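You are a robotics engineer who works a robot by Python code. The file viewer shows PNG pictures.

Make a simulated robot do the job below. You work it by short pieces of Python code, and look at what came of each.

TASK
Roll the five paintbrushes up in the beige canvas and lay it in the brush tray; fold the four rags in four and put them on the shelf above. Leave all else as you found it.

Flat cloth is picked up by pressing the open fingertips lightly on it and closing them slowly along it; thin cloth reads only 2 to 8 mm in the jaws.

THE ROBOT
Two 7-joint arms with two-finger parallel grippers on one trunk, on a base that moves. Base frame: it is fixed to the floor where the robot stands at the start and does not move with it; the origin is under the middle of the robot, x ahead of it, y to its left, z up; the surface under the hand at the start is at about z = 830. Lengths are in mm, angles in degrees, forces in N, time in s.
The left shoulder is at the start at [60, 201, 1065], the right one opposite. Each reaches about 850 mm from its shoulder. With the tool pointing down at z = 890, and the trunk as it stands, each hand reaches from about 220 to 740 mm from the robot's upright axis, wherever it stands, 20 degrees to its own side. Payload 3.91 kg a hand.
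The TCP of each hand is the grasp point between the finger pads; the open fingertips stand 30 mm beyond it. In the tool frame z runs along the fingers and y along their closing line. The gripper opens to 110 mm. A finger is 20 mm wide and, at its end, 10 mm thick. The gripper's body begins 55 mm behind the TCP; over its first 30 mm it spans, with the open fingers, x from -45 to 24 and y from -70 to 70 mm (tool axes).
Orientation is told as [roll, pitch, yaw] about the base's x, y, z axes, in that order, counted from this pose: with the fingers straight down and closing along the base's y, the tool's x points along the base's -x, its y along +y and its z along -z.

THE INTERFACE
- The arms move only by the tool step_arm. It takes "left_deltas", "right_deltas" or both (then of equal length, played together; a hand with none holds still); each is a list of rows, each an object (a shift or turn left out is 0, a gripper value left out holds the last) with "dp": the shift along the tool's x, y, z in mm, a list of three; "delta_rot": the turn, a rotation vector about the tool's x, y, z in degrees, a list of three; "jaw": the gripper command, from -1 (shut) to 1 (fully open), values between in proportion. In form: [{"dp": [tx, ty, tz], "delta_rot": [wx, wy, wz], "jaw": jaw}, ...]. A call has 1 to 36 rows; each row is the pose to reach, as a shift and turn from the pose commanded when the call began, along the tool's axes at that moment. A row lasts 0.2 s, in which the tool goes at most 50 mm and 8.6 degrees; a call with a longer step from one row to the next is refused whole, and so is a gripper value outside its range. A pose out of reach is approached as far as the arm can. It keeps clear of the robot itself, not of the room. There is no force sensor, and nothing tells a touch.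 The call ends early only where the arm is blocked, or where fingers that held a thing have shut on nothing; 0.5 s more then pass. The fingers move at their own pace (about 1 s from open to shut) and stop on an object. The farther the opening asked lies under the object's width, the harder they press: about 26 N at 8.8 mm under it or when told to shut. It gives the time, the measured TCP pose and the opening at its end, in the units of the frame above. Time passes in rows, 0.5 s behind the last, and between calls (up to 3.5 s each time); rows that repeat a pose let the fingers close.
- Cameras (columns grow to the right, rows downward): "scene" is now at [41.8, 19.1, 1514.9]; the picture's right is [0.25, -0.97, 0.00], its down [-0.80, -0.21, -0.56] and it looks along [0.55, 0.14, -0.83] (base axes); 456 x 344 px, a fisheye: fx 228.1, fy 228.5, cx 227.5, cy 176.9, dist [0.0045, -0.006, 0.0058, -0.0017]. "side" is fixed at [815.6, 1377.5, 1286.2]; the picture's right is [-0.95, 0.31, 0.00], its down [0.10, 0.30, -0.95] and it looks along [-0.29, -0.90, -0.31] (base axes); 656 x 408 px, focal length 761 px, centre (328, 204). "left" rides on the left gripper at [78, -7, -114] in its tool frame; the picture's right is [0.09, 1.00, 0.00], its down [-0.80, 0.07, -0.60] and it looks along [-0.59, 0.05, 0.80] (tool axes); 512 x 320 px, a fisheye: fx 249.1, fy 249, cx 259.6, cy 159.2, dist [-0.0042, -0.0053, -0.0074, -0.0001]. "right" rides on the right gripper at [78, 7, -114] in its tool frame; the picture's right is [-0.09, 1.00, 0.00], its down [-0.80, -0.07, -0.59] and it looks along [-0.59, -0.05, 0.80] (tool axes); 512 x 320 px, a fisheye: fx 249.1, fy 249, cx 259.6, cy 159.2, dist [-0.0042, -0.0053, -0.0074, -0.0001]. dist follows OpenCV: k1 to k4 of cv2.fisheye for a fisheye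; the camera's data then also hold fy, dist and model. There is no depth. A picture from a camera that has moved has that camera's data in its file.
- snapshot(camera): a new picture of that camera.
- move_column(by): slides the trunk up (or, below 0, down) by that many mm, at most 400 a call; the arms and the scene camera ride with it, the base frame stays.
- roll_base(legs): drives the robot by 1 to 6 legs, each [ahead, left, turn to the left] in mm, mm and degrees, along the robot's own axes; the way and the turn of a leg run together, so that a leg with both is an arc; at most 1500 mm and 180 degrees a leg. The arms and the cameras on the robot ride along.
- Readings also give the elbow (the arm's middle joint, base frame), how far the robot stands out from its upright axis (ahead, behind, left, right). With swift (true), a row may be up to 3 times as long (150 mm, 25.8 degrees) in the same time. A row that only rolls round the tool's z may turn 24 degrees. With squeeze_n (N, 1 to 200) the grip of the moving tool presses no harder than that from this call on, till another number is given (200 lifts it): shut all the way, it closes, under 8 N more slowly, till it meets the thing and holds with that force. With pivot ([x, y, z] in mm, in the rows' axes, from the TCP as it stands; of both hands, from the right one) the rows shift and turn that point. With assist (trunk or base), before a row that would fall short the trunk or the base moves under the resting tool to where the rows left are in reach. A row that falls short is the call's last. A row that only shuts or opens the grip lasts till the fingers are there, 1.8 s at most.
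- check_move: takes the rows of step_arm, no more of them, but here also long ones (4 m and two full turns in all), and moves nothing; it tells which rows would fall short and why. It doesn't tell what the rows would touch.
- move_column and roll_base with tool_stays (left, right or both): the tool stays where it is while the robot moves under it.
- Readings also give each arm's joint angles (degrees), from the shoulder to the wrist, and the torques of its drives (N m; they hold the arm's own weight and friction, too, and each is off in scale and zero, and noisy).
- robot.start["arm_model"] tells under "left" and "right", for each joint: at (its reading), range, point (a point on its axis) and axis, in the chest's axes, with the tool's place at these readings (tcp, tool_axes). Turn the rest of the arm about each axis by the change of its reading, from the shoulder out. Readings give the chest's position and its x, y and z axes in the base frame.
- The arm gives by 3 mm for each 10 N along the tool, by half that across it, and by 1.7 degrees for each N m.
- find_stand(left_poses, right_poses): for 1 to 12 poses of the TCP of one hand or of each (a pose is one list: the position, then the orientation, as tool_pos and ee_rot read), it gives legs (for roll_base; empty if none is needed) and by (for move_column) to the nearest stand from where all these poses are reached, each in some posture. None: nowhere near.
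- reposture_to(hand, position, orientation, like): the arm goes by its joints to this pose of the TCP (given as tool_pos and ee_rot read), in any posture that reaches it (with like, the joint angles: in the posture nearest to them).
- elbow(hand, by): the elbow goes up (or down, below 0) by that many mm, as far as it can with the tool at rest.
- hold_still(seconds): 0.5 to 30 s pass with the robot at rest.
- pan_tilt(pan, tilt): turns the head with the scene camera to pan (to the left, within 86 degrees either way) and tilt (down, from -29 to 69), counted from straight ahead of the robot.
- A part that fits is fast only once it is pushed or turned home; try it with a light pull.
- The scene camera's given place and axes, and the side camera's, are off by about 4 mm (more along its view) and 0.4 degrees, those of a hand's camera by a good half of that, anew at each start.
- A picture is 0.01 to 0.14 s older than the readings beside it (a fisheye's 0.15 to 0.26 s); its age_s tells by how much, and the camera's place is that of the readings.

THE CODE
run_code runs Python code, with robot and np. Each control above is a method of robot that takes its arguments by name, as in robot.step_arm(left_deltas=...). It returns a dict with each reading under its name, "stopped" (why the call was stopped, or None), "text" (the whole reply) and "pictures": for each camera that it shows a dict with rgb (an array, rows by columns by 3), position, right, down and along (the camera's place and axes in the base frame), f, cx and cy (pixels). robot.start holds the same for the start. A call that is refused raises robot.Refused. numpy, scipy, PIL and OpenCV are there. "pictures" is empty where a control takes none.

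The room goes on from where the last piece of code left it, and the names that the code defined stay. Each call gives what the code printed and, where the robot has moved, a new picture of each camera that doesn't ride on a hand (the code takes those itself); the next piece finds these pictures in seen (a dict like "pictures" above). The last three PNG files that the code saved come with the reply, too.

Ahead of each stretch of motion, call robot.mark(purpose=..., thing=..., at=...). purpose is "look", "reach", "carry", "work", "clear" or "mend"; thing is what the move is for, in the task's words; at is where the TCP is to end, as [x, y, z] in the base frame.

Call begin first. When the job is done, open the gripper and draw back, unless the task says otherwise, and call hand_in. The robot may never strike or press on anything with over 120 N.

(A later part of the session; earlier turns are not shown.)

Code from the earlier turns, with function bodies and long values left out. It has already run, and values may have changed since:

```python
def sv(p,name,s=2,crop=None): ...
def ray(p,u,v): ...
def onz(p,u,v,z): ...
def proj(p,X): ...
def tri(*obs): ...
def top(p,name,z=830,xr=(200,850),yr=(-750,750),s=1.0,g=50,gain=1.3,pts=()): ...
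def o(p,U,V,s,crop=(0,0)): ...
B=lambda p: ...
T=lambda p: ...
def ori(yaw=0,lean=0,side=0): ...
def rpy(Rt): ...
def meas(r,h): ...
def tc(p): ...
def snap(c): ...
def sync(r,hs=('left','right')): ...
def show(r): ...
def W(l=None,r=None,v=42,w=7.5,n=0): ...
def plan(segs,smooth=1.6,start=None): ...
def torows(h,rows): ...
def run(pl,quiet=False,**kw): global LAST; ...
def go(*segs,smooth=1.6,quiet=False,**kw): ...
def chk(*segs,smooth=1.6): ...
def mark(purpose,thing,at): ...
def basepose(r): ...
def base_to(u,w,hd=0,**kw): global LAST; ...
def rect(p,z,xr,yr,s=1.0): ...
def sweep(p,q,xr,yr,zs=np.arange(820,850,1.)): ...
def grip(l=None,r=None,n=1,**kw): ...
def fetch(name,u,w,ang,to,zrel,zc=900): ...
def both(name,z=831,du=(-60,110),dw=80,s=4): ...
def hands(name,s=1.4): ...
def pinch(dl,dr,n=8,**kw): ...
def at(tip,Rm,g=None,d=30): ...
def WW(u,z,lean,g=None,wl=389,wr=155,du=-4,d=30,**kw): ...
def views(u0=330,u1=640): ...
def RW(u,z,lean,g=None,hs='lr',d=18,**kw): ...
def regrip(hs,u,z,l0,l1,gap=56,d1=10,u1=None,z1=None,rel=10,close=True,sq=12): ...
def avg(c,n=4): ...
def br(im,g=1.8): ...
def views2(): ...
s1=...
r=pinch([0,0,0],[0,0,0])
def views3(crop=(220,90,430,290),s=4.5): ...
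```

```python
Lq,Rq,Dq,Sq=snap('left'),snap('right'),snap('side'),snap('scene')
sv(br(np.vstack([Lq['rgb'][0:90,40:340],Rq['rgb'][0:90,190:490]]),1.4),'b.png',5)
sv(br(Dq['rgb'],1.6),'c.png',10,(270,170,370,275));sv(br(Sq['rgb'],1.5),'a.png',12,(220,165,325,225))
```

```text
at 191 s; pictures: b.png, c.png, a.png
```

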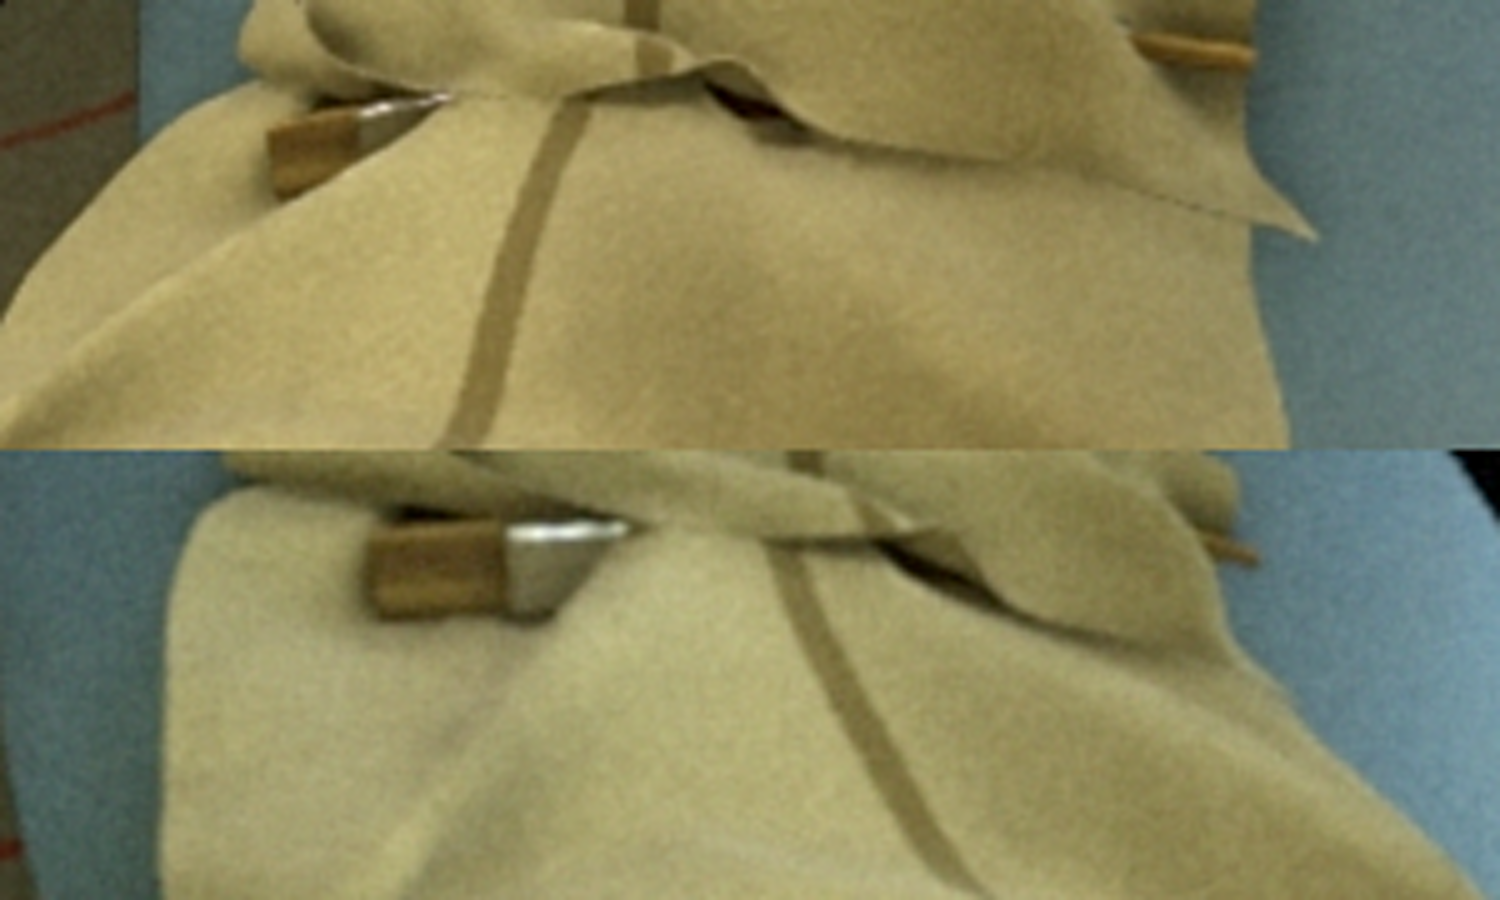

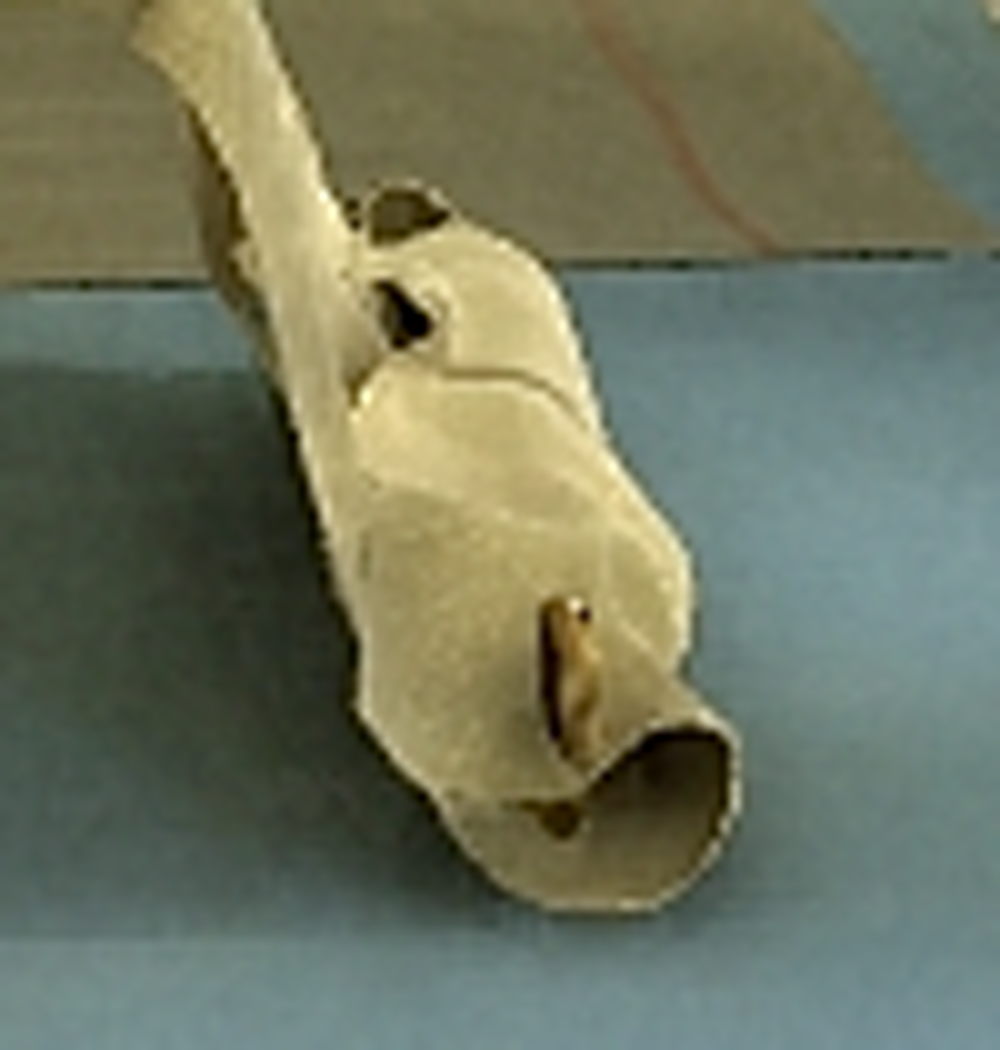

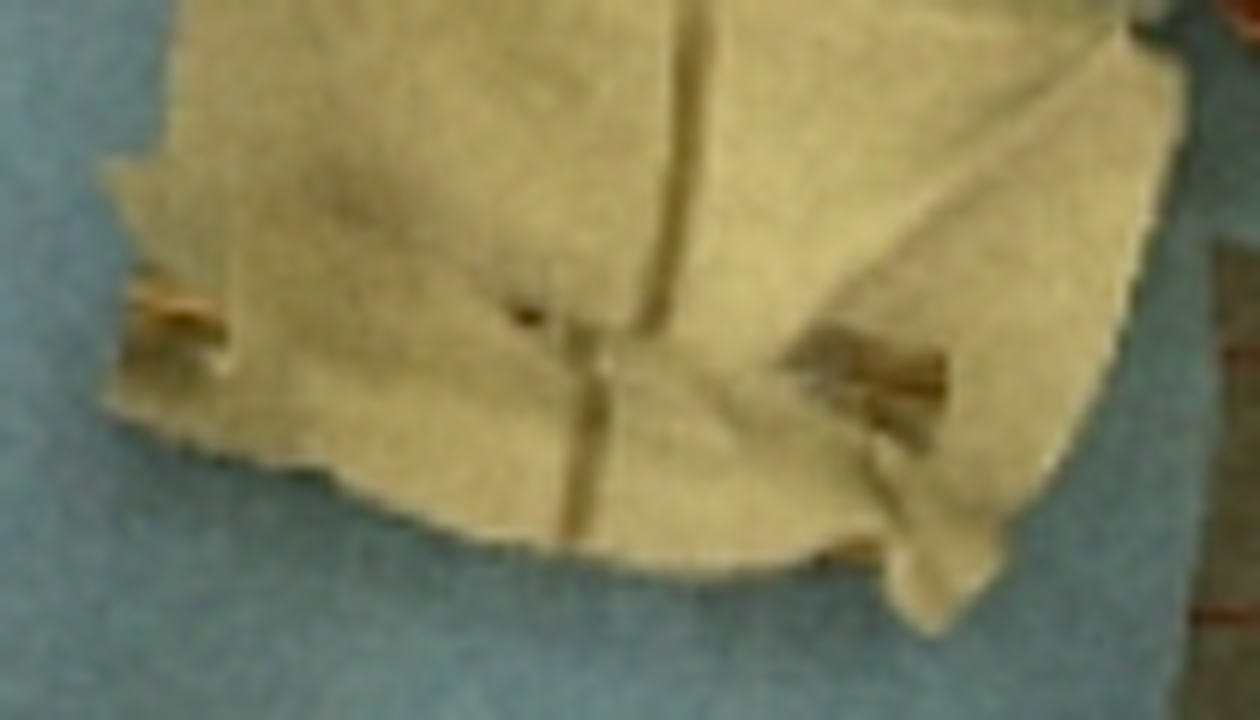

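```python
mark('mend','beige canvas',[480,368,1090])
go(W(l=([480,368,1090],),r=([481,160,1090],),v=12))
def views4():
    sv(br(np.hstack([snap('left')['rgb'],snap('right')['rgb']]),1.4),'b.png',1.4);sv(br(snap('side')['rgb'],1.6),'c.png',6,(250,110,410,285));sv(br(snap('scene')['rgb'],1.5),'a.png',9,(210,135,340,240))
views4()
```

```text
t=193.3 stopped=None
 l p=[ 479.8  367.2 1090.9] err=[-0.2 -0.8  0.9] aerr=0.2 gap=1.8 q=[-26, 29, 0, 83, -19, 77, 32] el=[ 219.  526. 1366.]
 r p=[ 480.5  158.9 1090.2] err=[-0.5 -1.1  0.2] aerr=0.3 gap=2.1 q=[-21, 25, -3, 87, -18, 76, 24] el=[ 203.   32. 1371.]
at 193 s; pictures: scene, side, b.png, c.png, a.png
```

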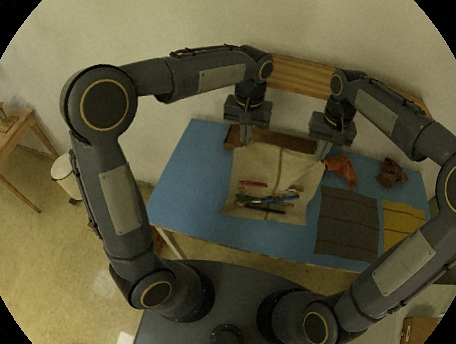

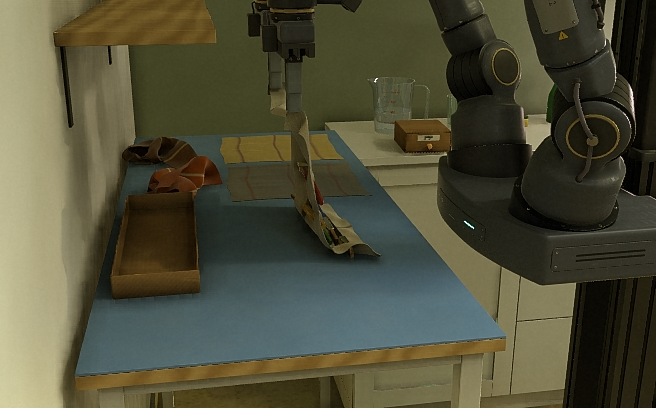

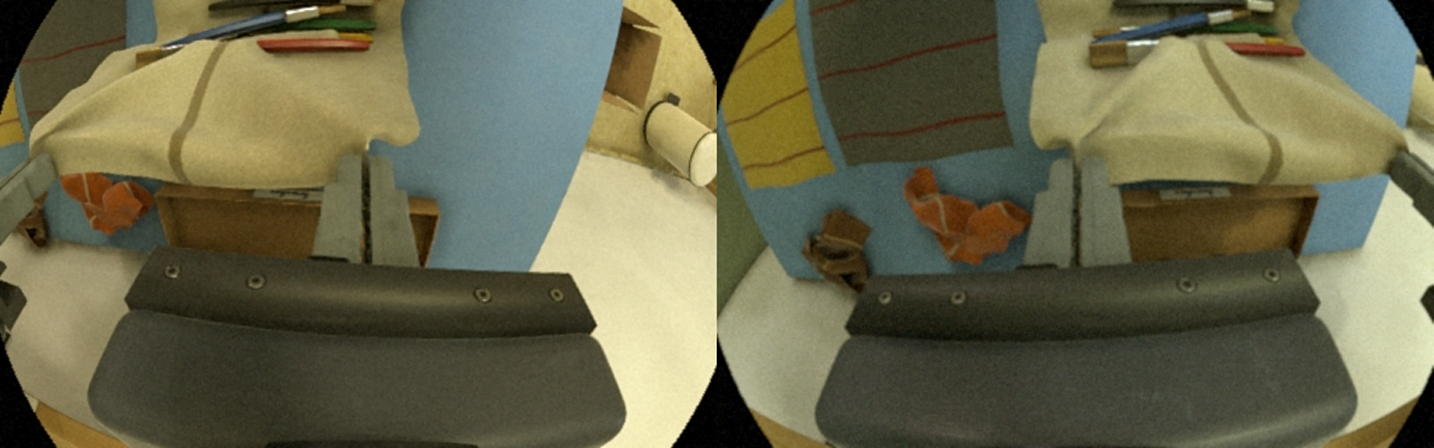

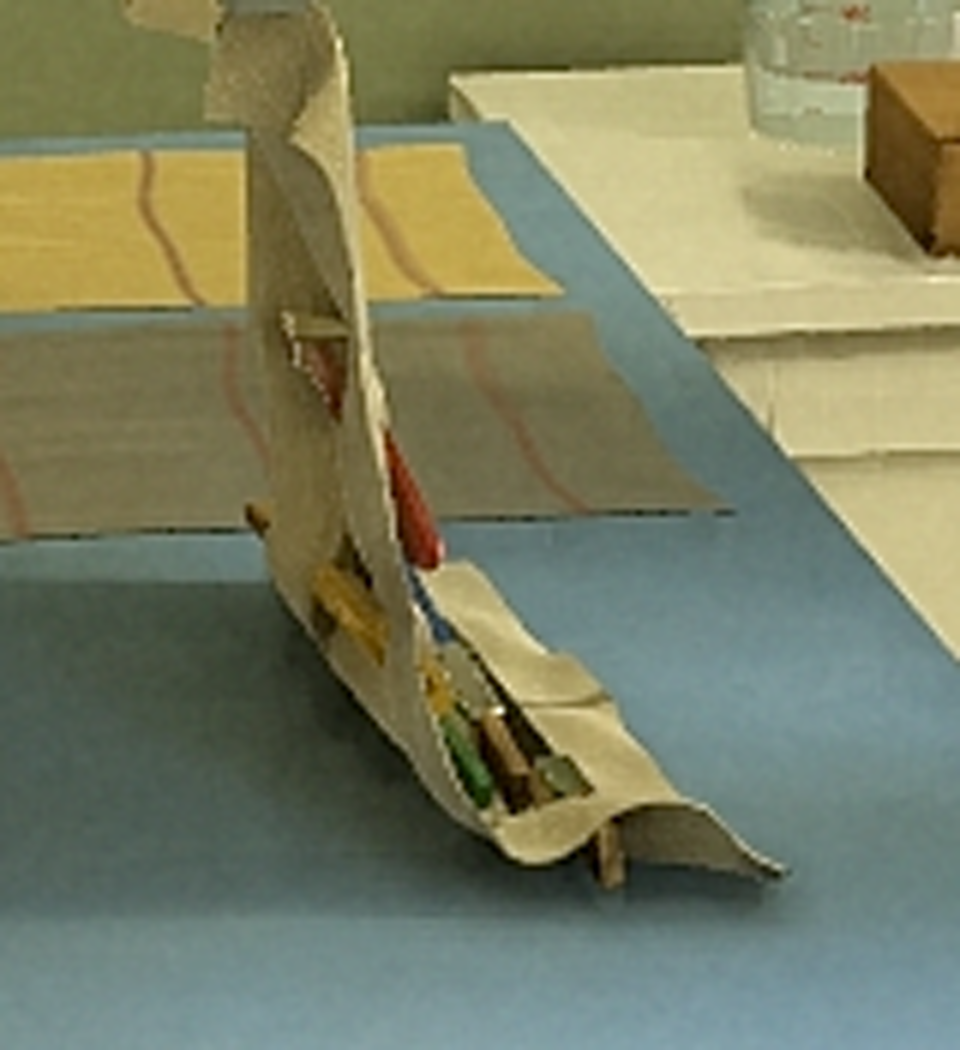

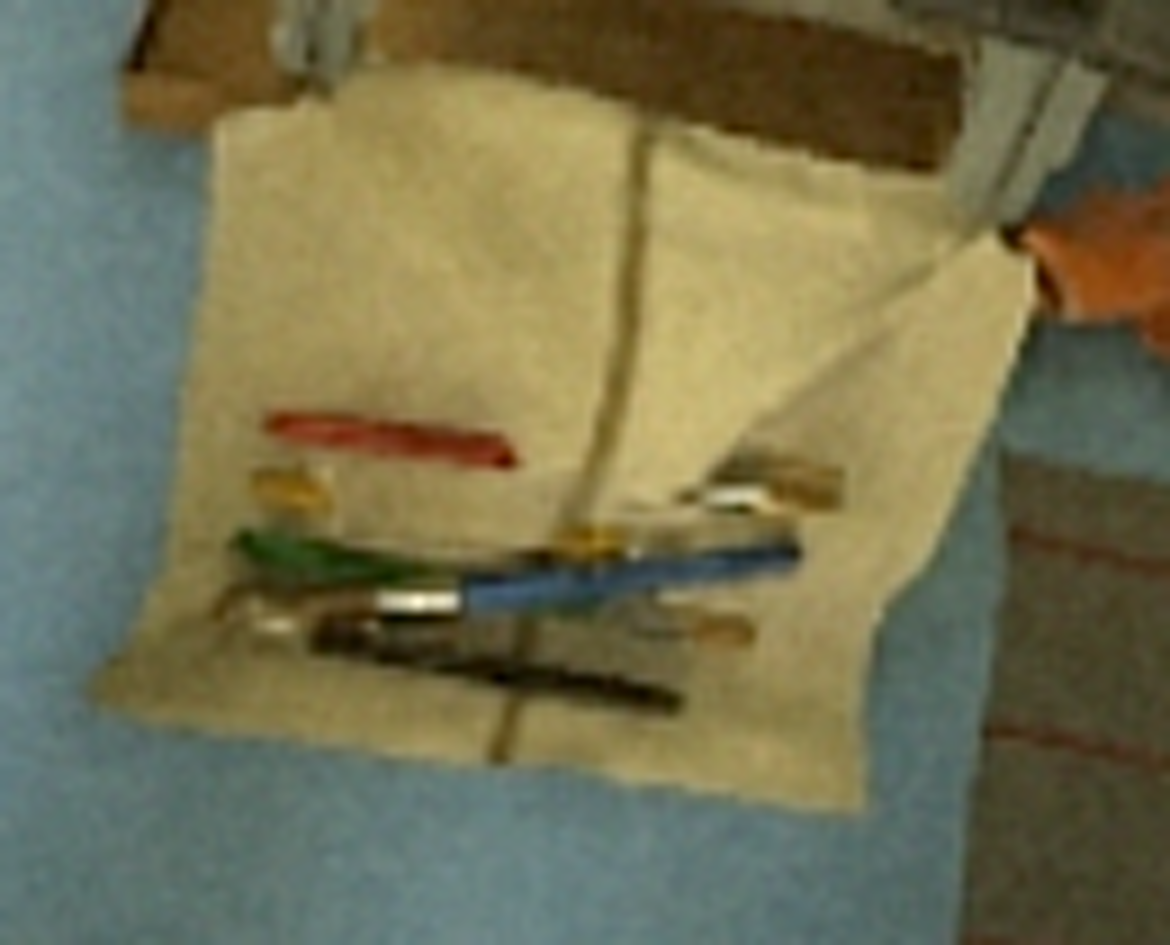

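```python
def W2(u,z,lean,wl,wr,g=None,yl=0,yr=0,du=0,**kw):
    return W(l=at([u,wl,z],ori(yl,lean),g),r=at([u+du,wr,z],ori(yr,lean),g),**kw)
s1=[W2(515,1042,-24,369,159,v=25,w=6),W2(568,1002,-36,369,159,v=25,w=6),W2(622,942,-36,369,159,v=25),W2(660,880,-36,369,159,v=22)]
chk(*s1)
mark('mend','beige canvas',[642,369,904])
go(*s1)
def views5(u0=270,u1=700):
    sv(br(np.hstack([snap('left')['rgb'],snap('right')['rgb']]),1.4),'b.png',1.4);sv(br(snap('side')['rgb'],1.5),'c.png',4.5,(150,150,440,300));top(snap('scene'),'a.png',838,(u0,u1),(60,500),2.2,20,gain=1.5)
views5()
```

```text
15 rows: every row is in reach
t=196.9 stopped=None
 l p=[641.7 368.5 905.3] err=[-0.7 -0.5  1. ] aerr=0.1 gap=1.8 q=[-27, 54, -18, 89, -58, 16, 66] el=[ 313.  445. 1295.]
 r p=[641.  157.8 904.6] err=[-1.3 -1.2  0.3] aerr=0.2 gap=2.1 q=[-22, 50, -19, 92, -56, 11, 60] el=[ 313.  105. 1301.]
at 199 s; pictures: scene, side, b.png, c.png, a.png
```

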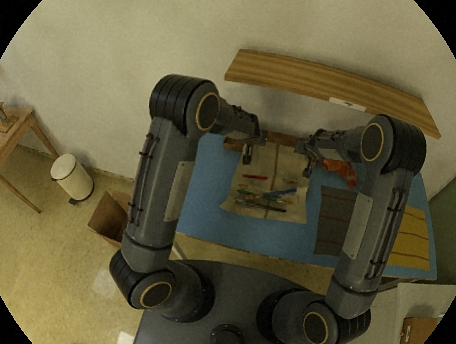

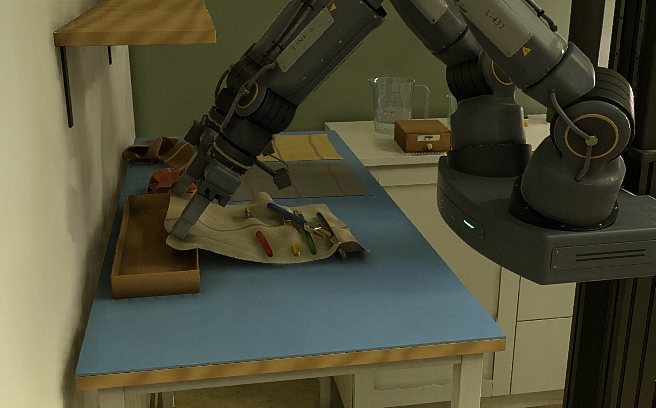

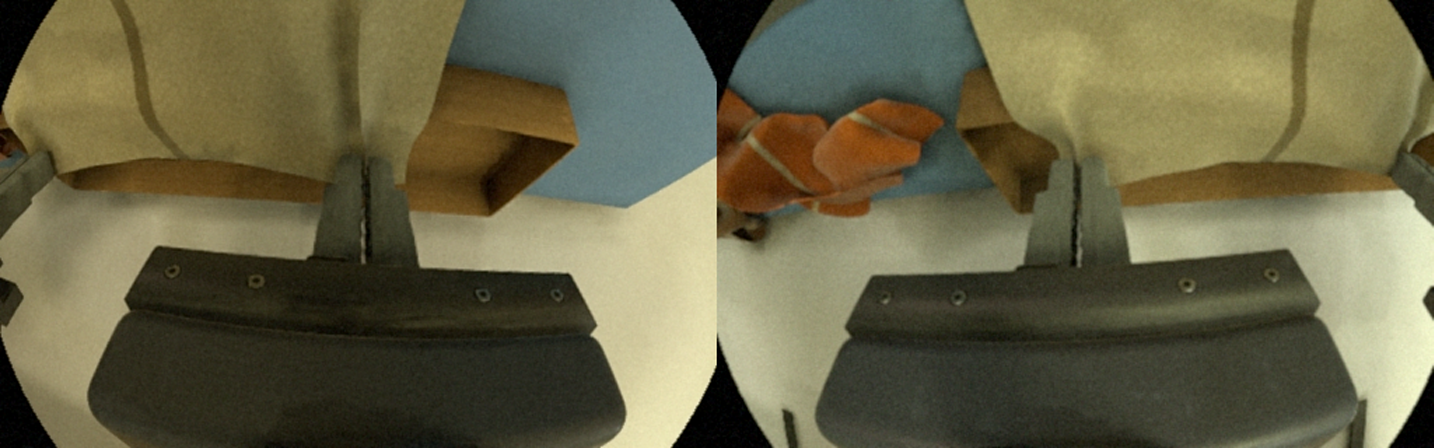

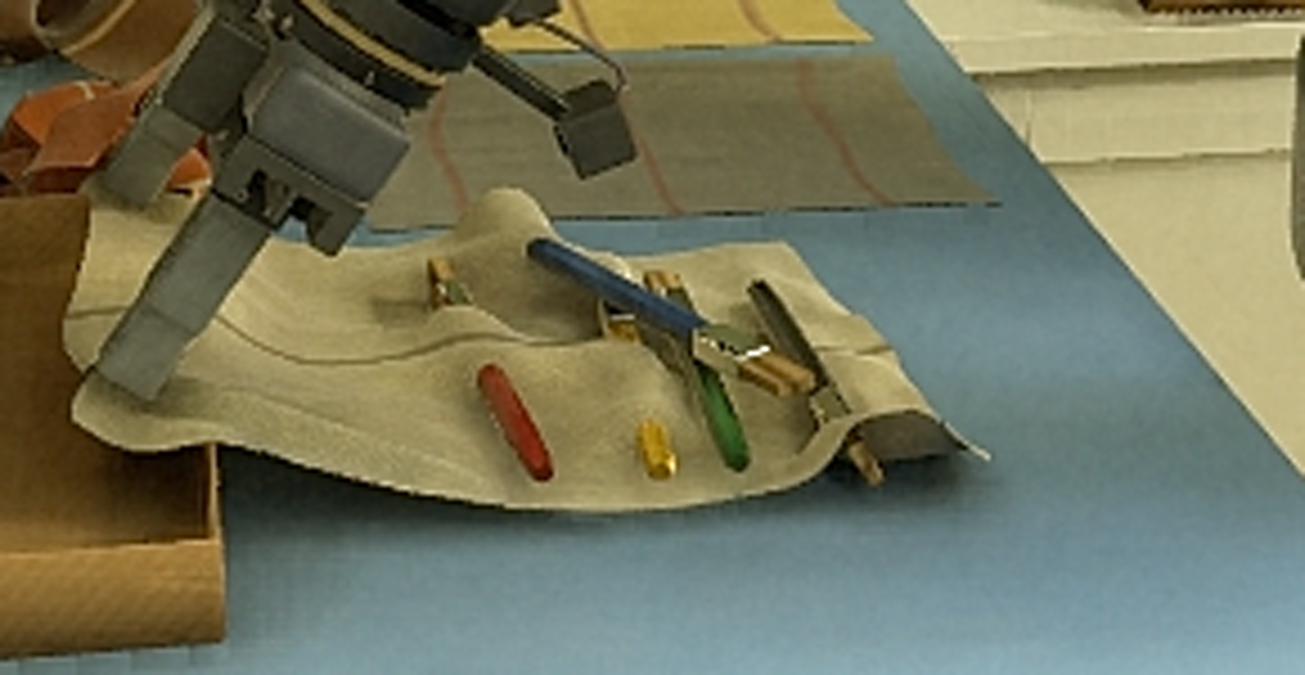

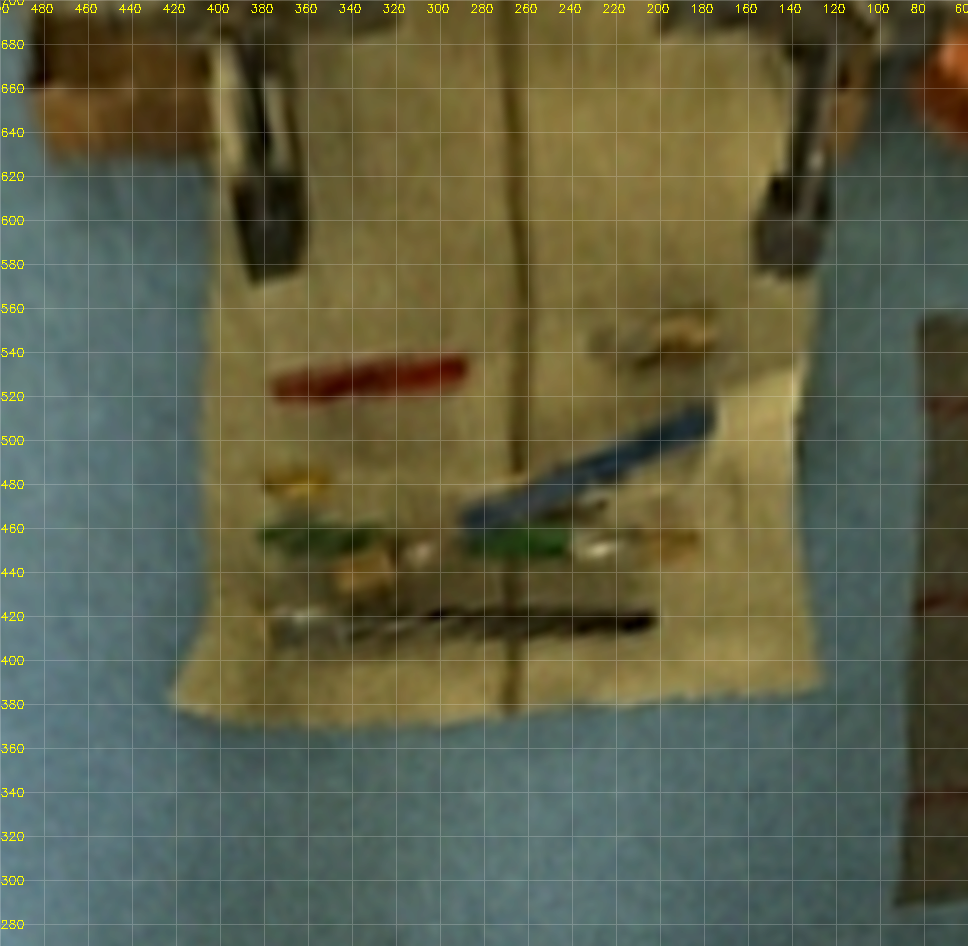

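```python
grip(l=40,r=40,quiet=True)
mark('mend','beige canvas',[385,330,890])
go(W2(640,915,-34,369,159,40,v=25),W2(480,915,-12,345,165,30,v=45),W2(384,875,0,330,170,24,du=8,v=40),W2(382,858,0,330,170,24,du=10,v=20))
both('a.png',832,(-50,110),80,4);sv(br(snap('side')['rgb'],1.5),'c.png',4.5,(150,150,440,300))
```

```text
t=202.3 stopped=None
 l p=[380.9 329.6 888.8] err=[-1.1 -0.4  0.8] aerr=0.2 gap=23.9 q=[-25, 41, 4, 115, -33, 39, 56] el=[ 270.  493. 1338.]
 r p=[391.3 169.  889.2] err=[-0.7 -1.   1.2] aerr=0.4 gap=23.9 q=[-13, 34, 2, 120, -35, 37, 45] el=[ 256.   35. 1344.]
at 202 s; pictures: scene, side, a.png, c.png
```

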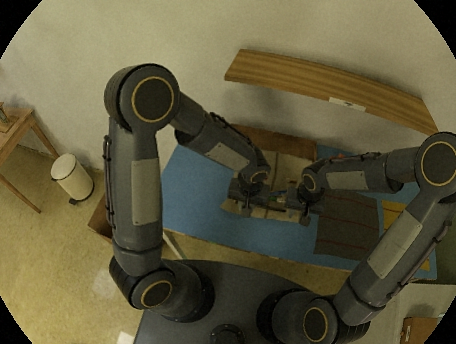

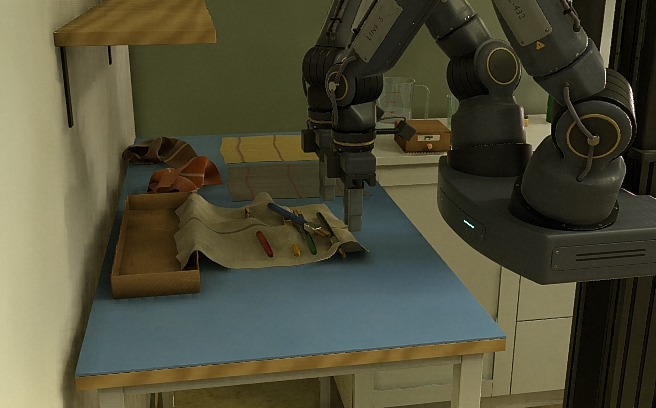

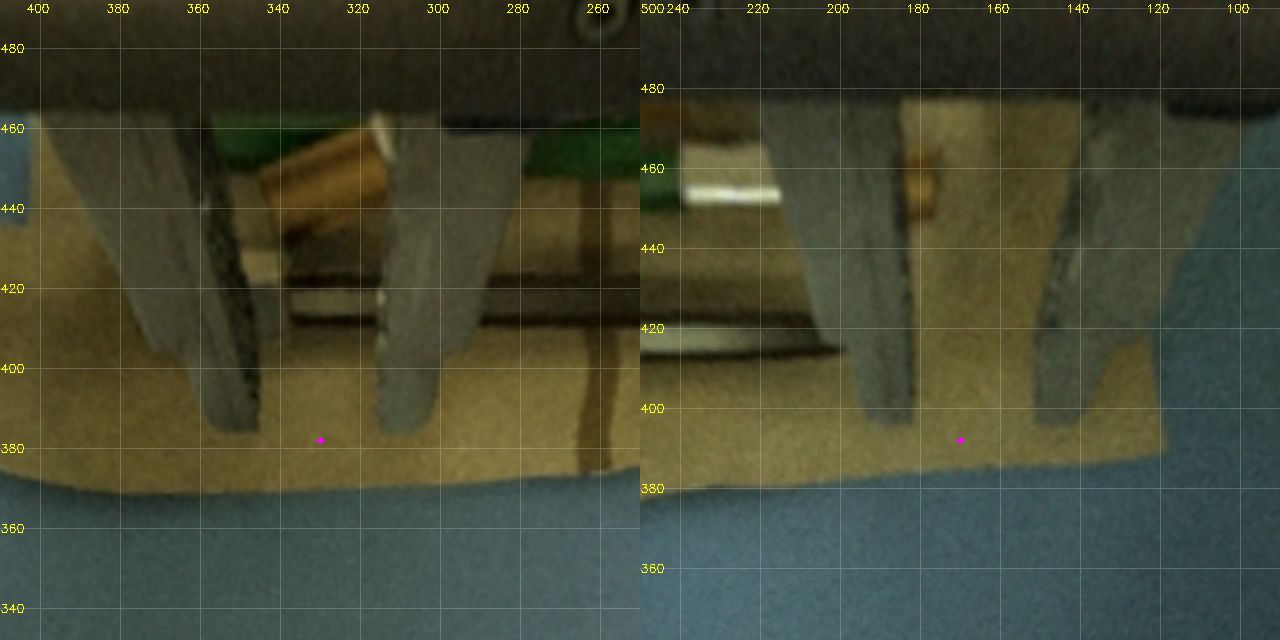

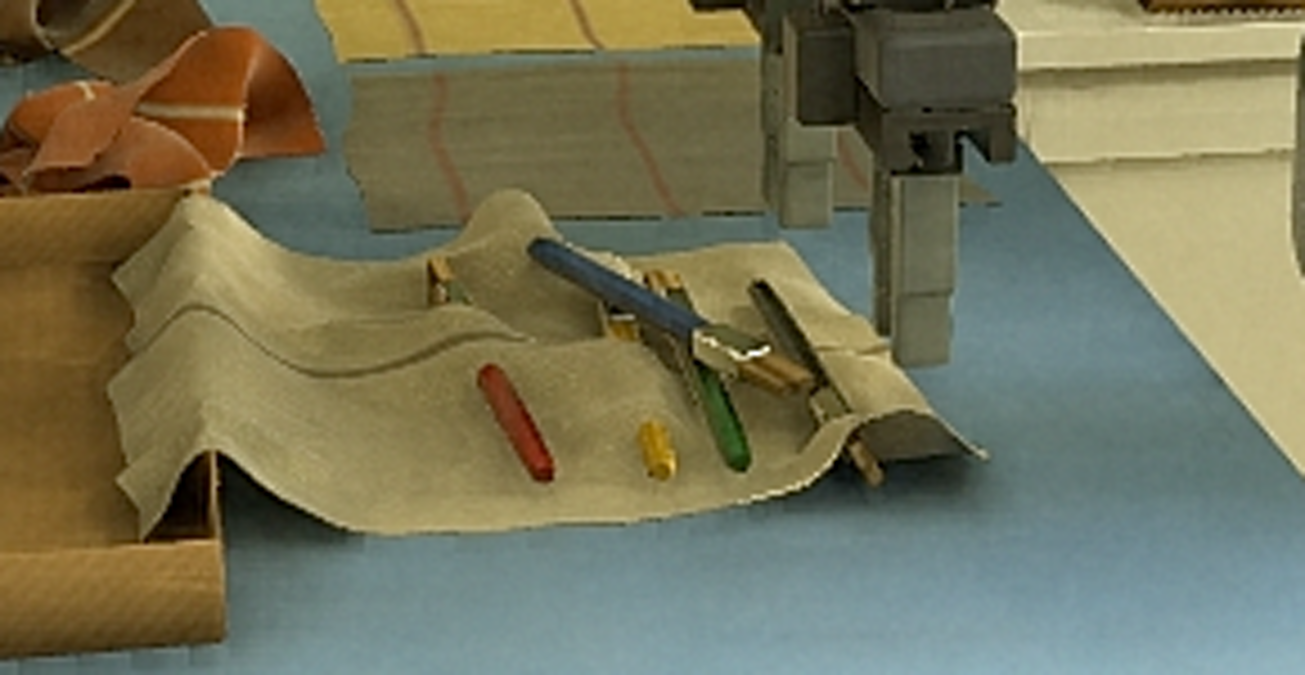

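```python
mark('mend','beige canvas',[295,330,859])
go(W(l=([386,330,859],),r=([398,170,859],),v=14),smooth=1,quiet=True)
go(W(l=([296,330,859],),r=([297,170,859],),v=16))
sv(br(snap('side')['rgb'],1.5),'c.png',4.5,(150,150,440,300));top(snap('scene'),'a.png',838,(250,680),(60,500),2.2,20,gain=1.5);hands('b.png')
```

```text
t=205.3 stopped=None
 l p=[296.2 328.9 861.2] err=[ 0.2 -1.1  2.2] aerr=0.3 gap=23.9 q=[-36, 41, -1, 130, -39, 25, 72] el=[ 250.  457. 1348.]
 r p=[297.9 169.5 861.3] err=[ 0.9 -0.5  2.3] aerr=0.2 gap=23.9 q=[-26, 34, -8, 137, -43, 21, 61] el=[ 240.   70. 1358.]
at 205 s; pictures: scene, side, c.png, a.png, b.png
```

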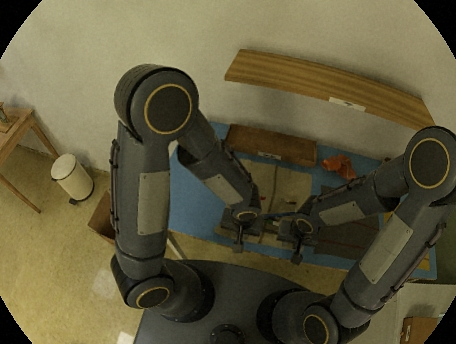

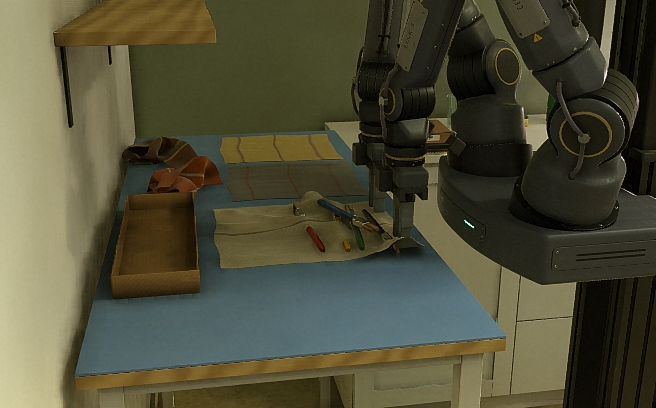

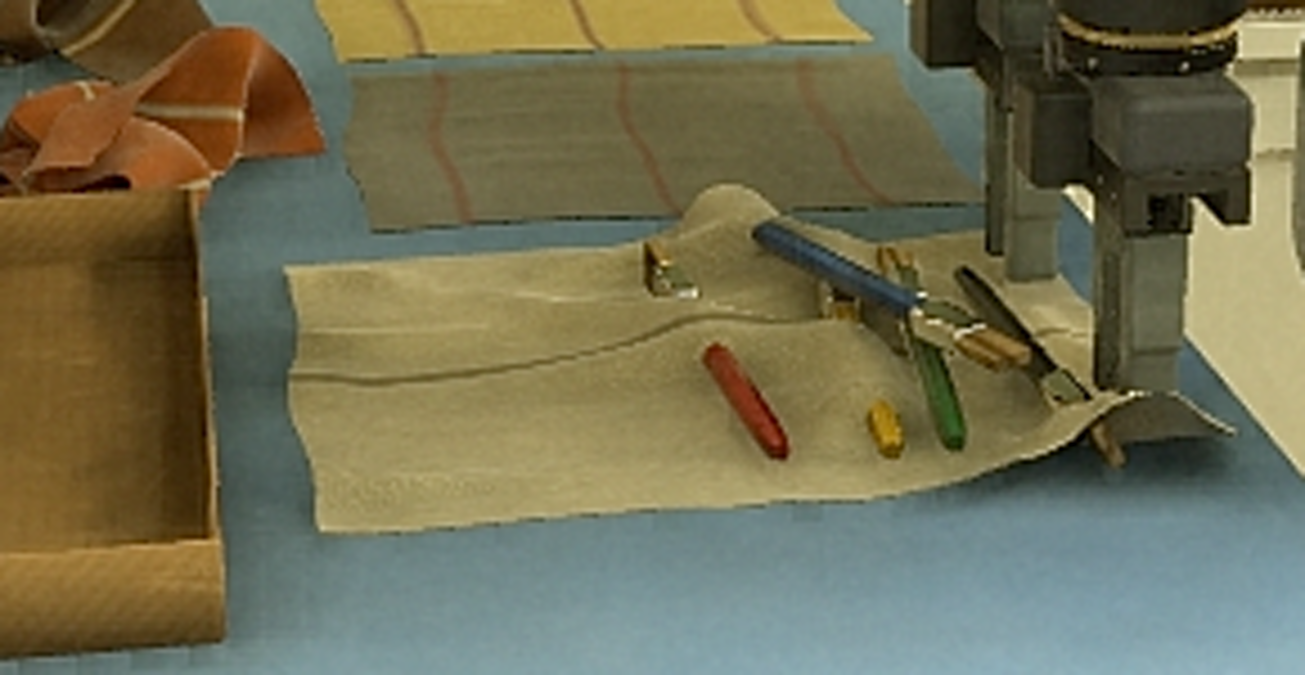

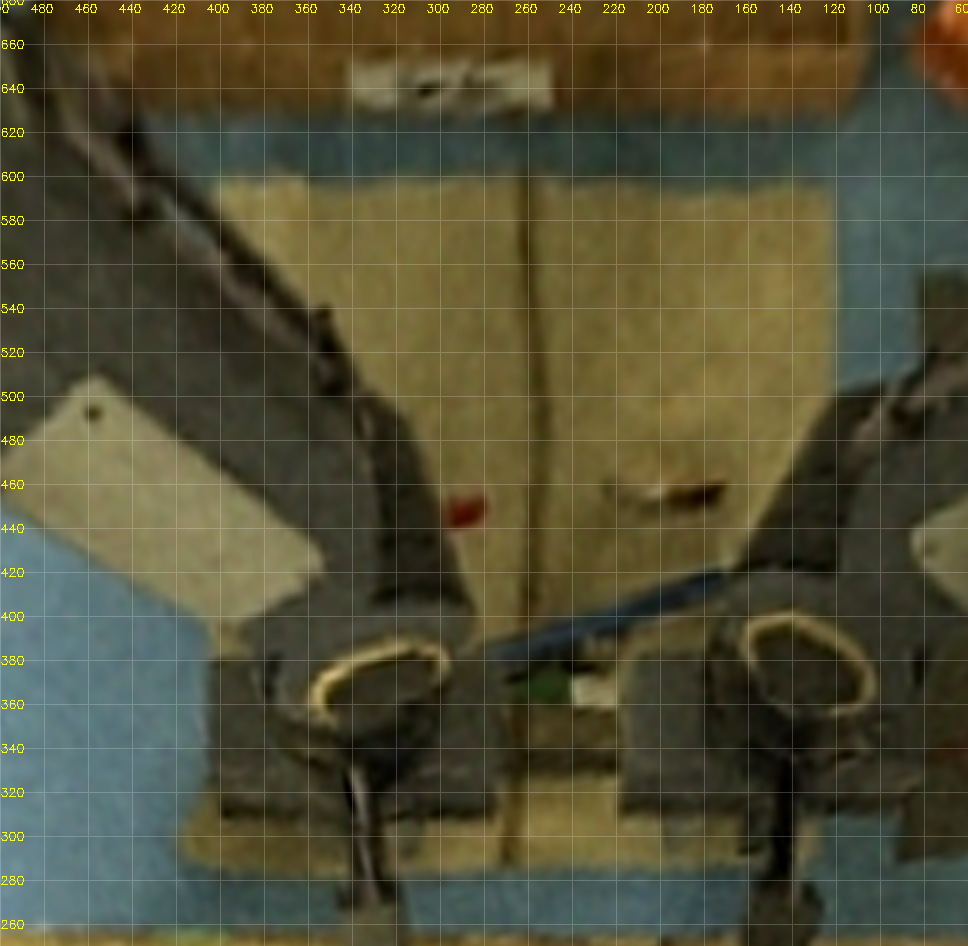

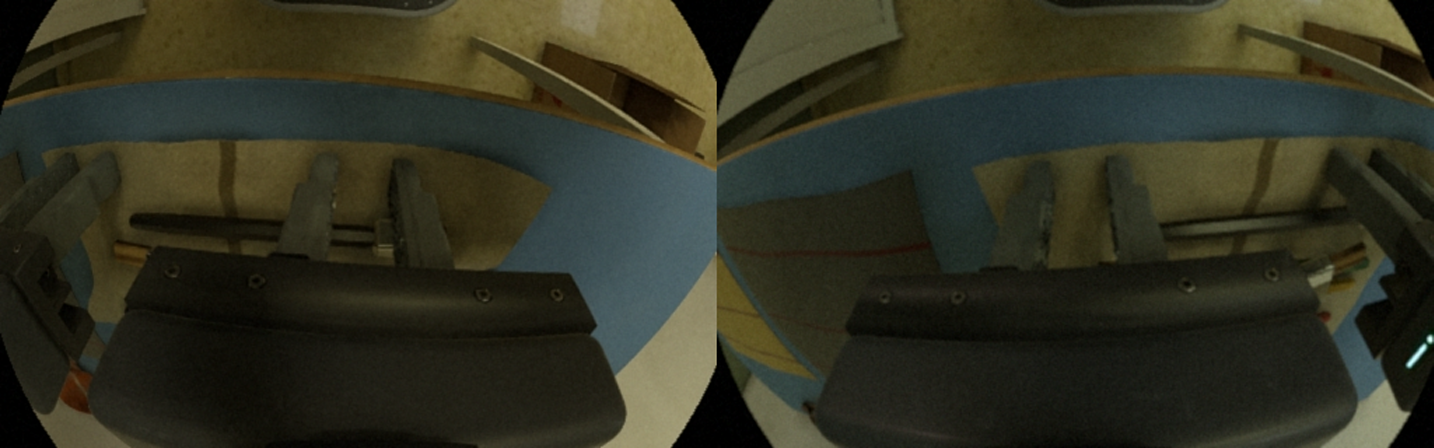

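```python
mark('mend','red paintbrush',[451,186,905])
go(W(l=([300,333,900],),r=([302,168,900],),v=30),W(l=([436,340,912],ori(-84.5),36),r=([451,184,912],ori(95.5),32),w=8.2),W(l=([436,340,902],),r=([451,184,902],),v=20))
both('a.png',840,(-110,60),80,4);hands('b.png');sv(br(snap('side')['rgb'],1.5),'c.png',6,(240,170,440,290))
```

```text
t=209.1 stopped=None
 l p=[435.6 339.4 902.7] err=[-0.4 -0.6  0.7] aerr=0.2 gap=35.9 q=[-7, 44, 22, 105, -45, 52, -26] el=[ 304.  549. 1301.]
 r p=[450.3 183.4 903.1] err=[-0.7 -0.6  1.1] aerr=0.2 gap=29.9 q=[1, 40, 22, 106, -45, 51, -45] el=[ 291.   -2. 1304.]
at 209 s; pictures: scene, side, a.png, b.png, c.png
```

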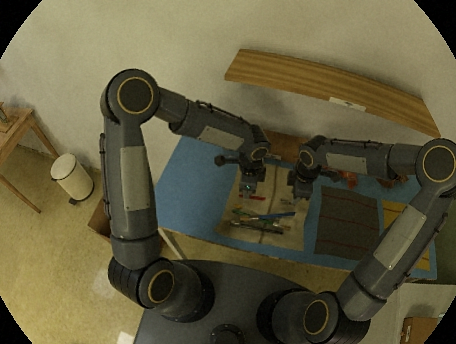

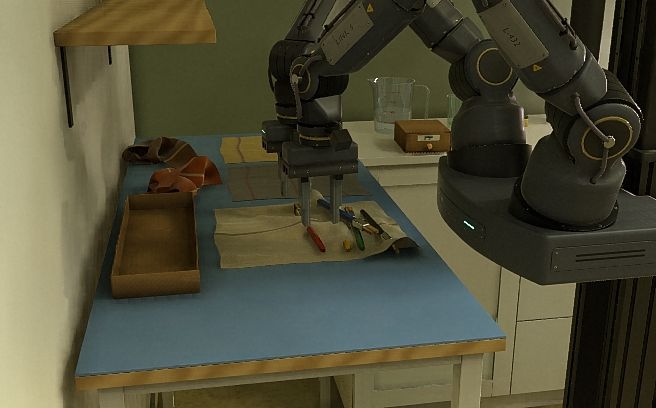

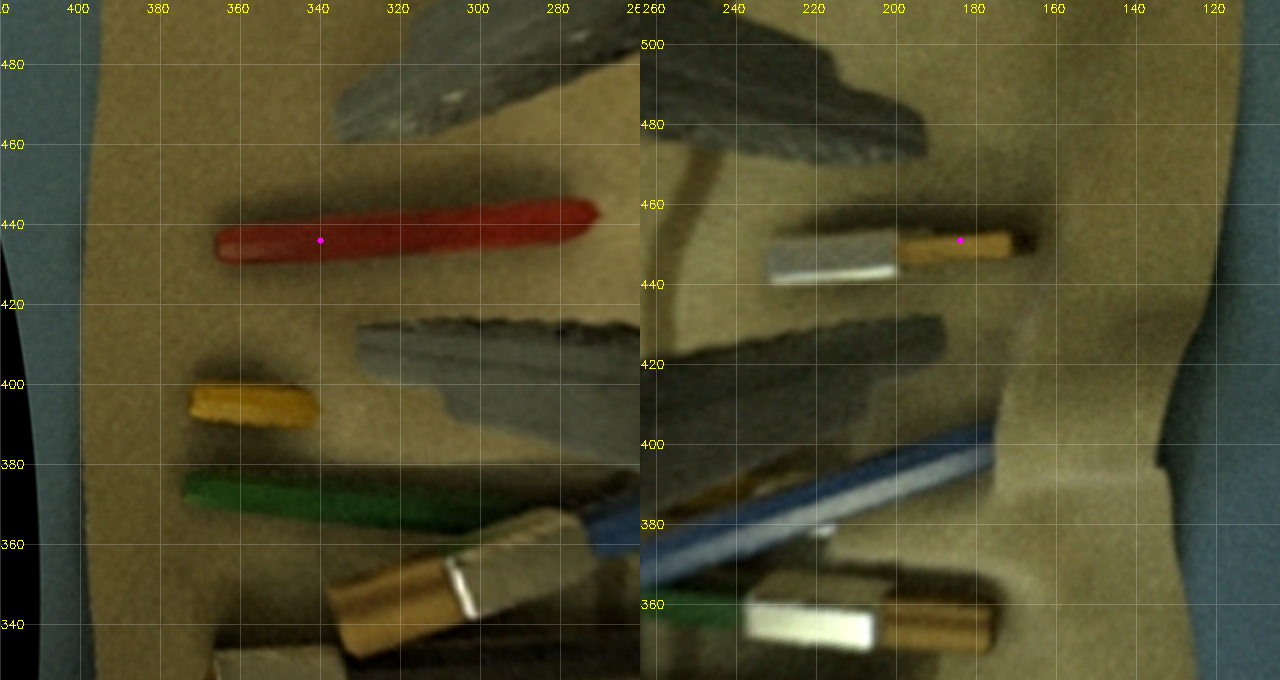

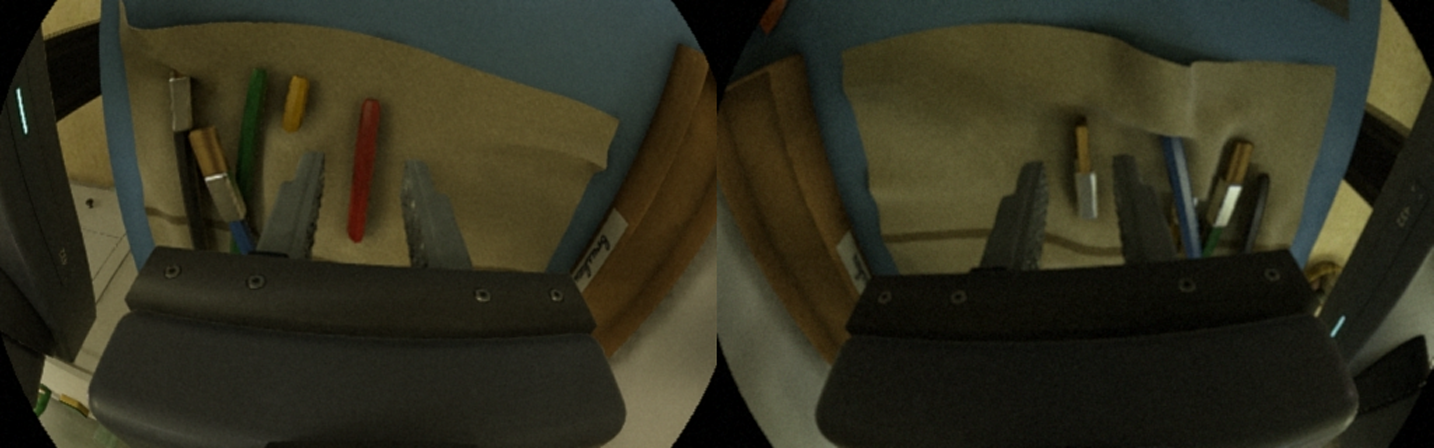

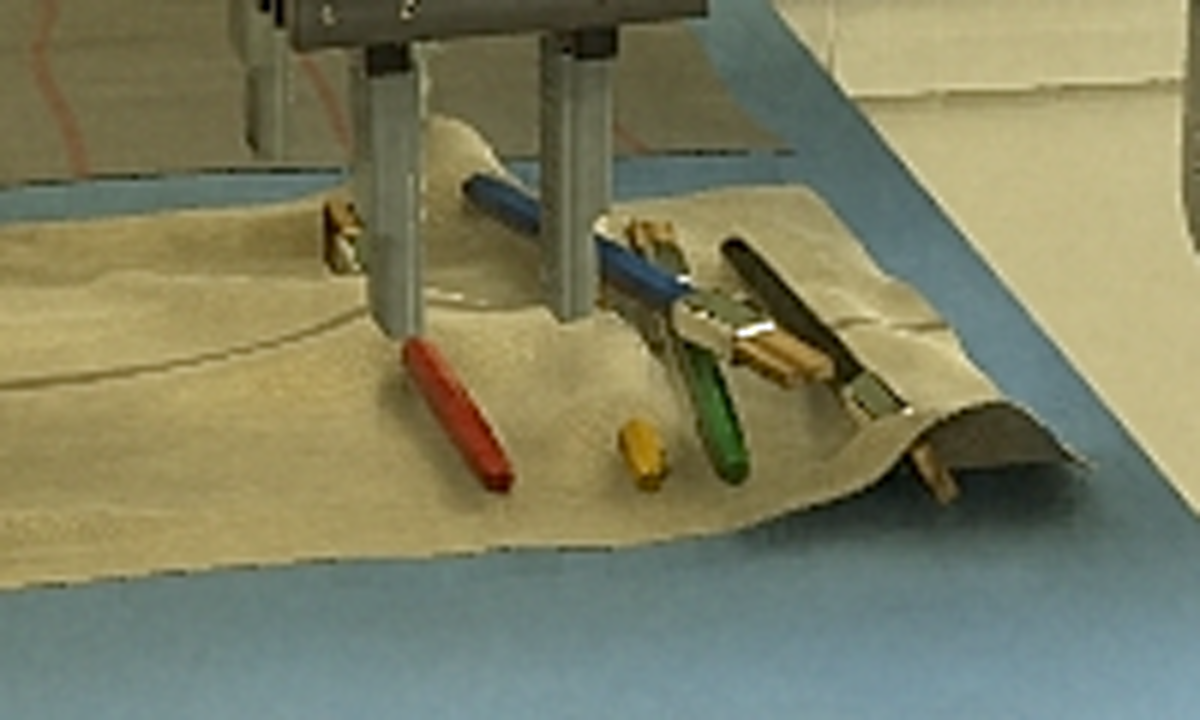

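```python
mark('mend','red paintbrush',[448,209,866])
go(W(l=([437.5,342,870],),r=([448,208,876],None,28),v=22),W(l=([437.5,342,859],),r=([448,208,866],),v=10),smooth=1.2,quiet=True)
r=grip(r=0)
assert r['right_finger_gap']>5
mark('mend','red paintbrush',[461,45,872])
go(W(r=([450,180,869],),v=10),W(r=([460.5,45,872],),v=16))
hands('b.png');sv(br(snap('side')['rgb'],1.5),'c.png',6,(220,150,440,290));top(snap('scene'),'a.png',838,(250,640),(-20,460),2.2,20,gain=1.5)
```

```text
t=211.4 stopped=None
 l p=[437.1 341.2 861.1] err=[-0.4 -0.8  2.1] aerr=0.1 gap=35.9 q=[-7, 50, 19, 105, -49, 46, -24] el=[ 324.  538. 1282.]
 r p=[447.5 207.8 866.9] err=[-0.5 -0.2  0.9] aerr=0.2 gap=12.7 q=[-2, 47, 19, 106, -48, 47, -40] el=[ 318.   20. 1286.]
t=214.5 stopped=None
 l p=[436.9 340.9 860. ] err=[-0.6 -1.1  1. ] aerr=0.2 gap=35.9 q=[-7, 50, 19, 105, -49, 46, -24] el=[ 325.  539. 1281.]
 r p=[459.8  44.  873. ] err=[-0.7 -1.   1. ] aerr=0.1 gap=12.7 q=[20, 37, 18, 107, -46, 46, -66] el=[ 262.  -68. 1296.]
at 215 s; pictures: scene, side, b.png, c.png, a.png
```

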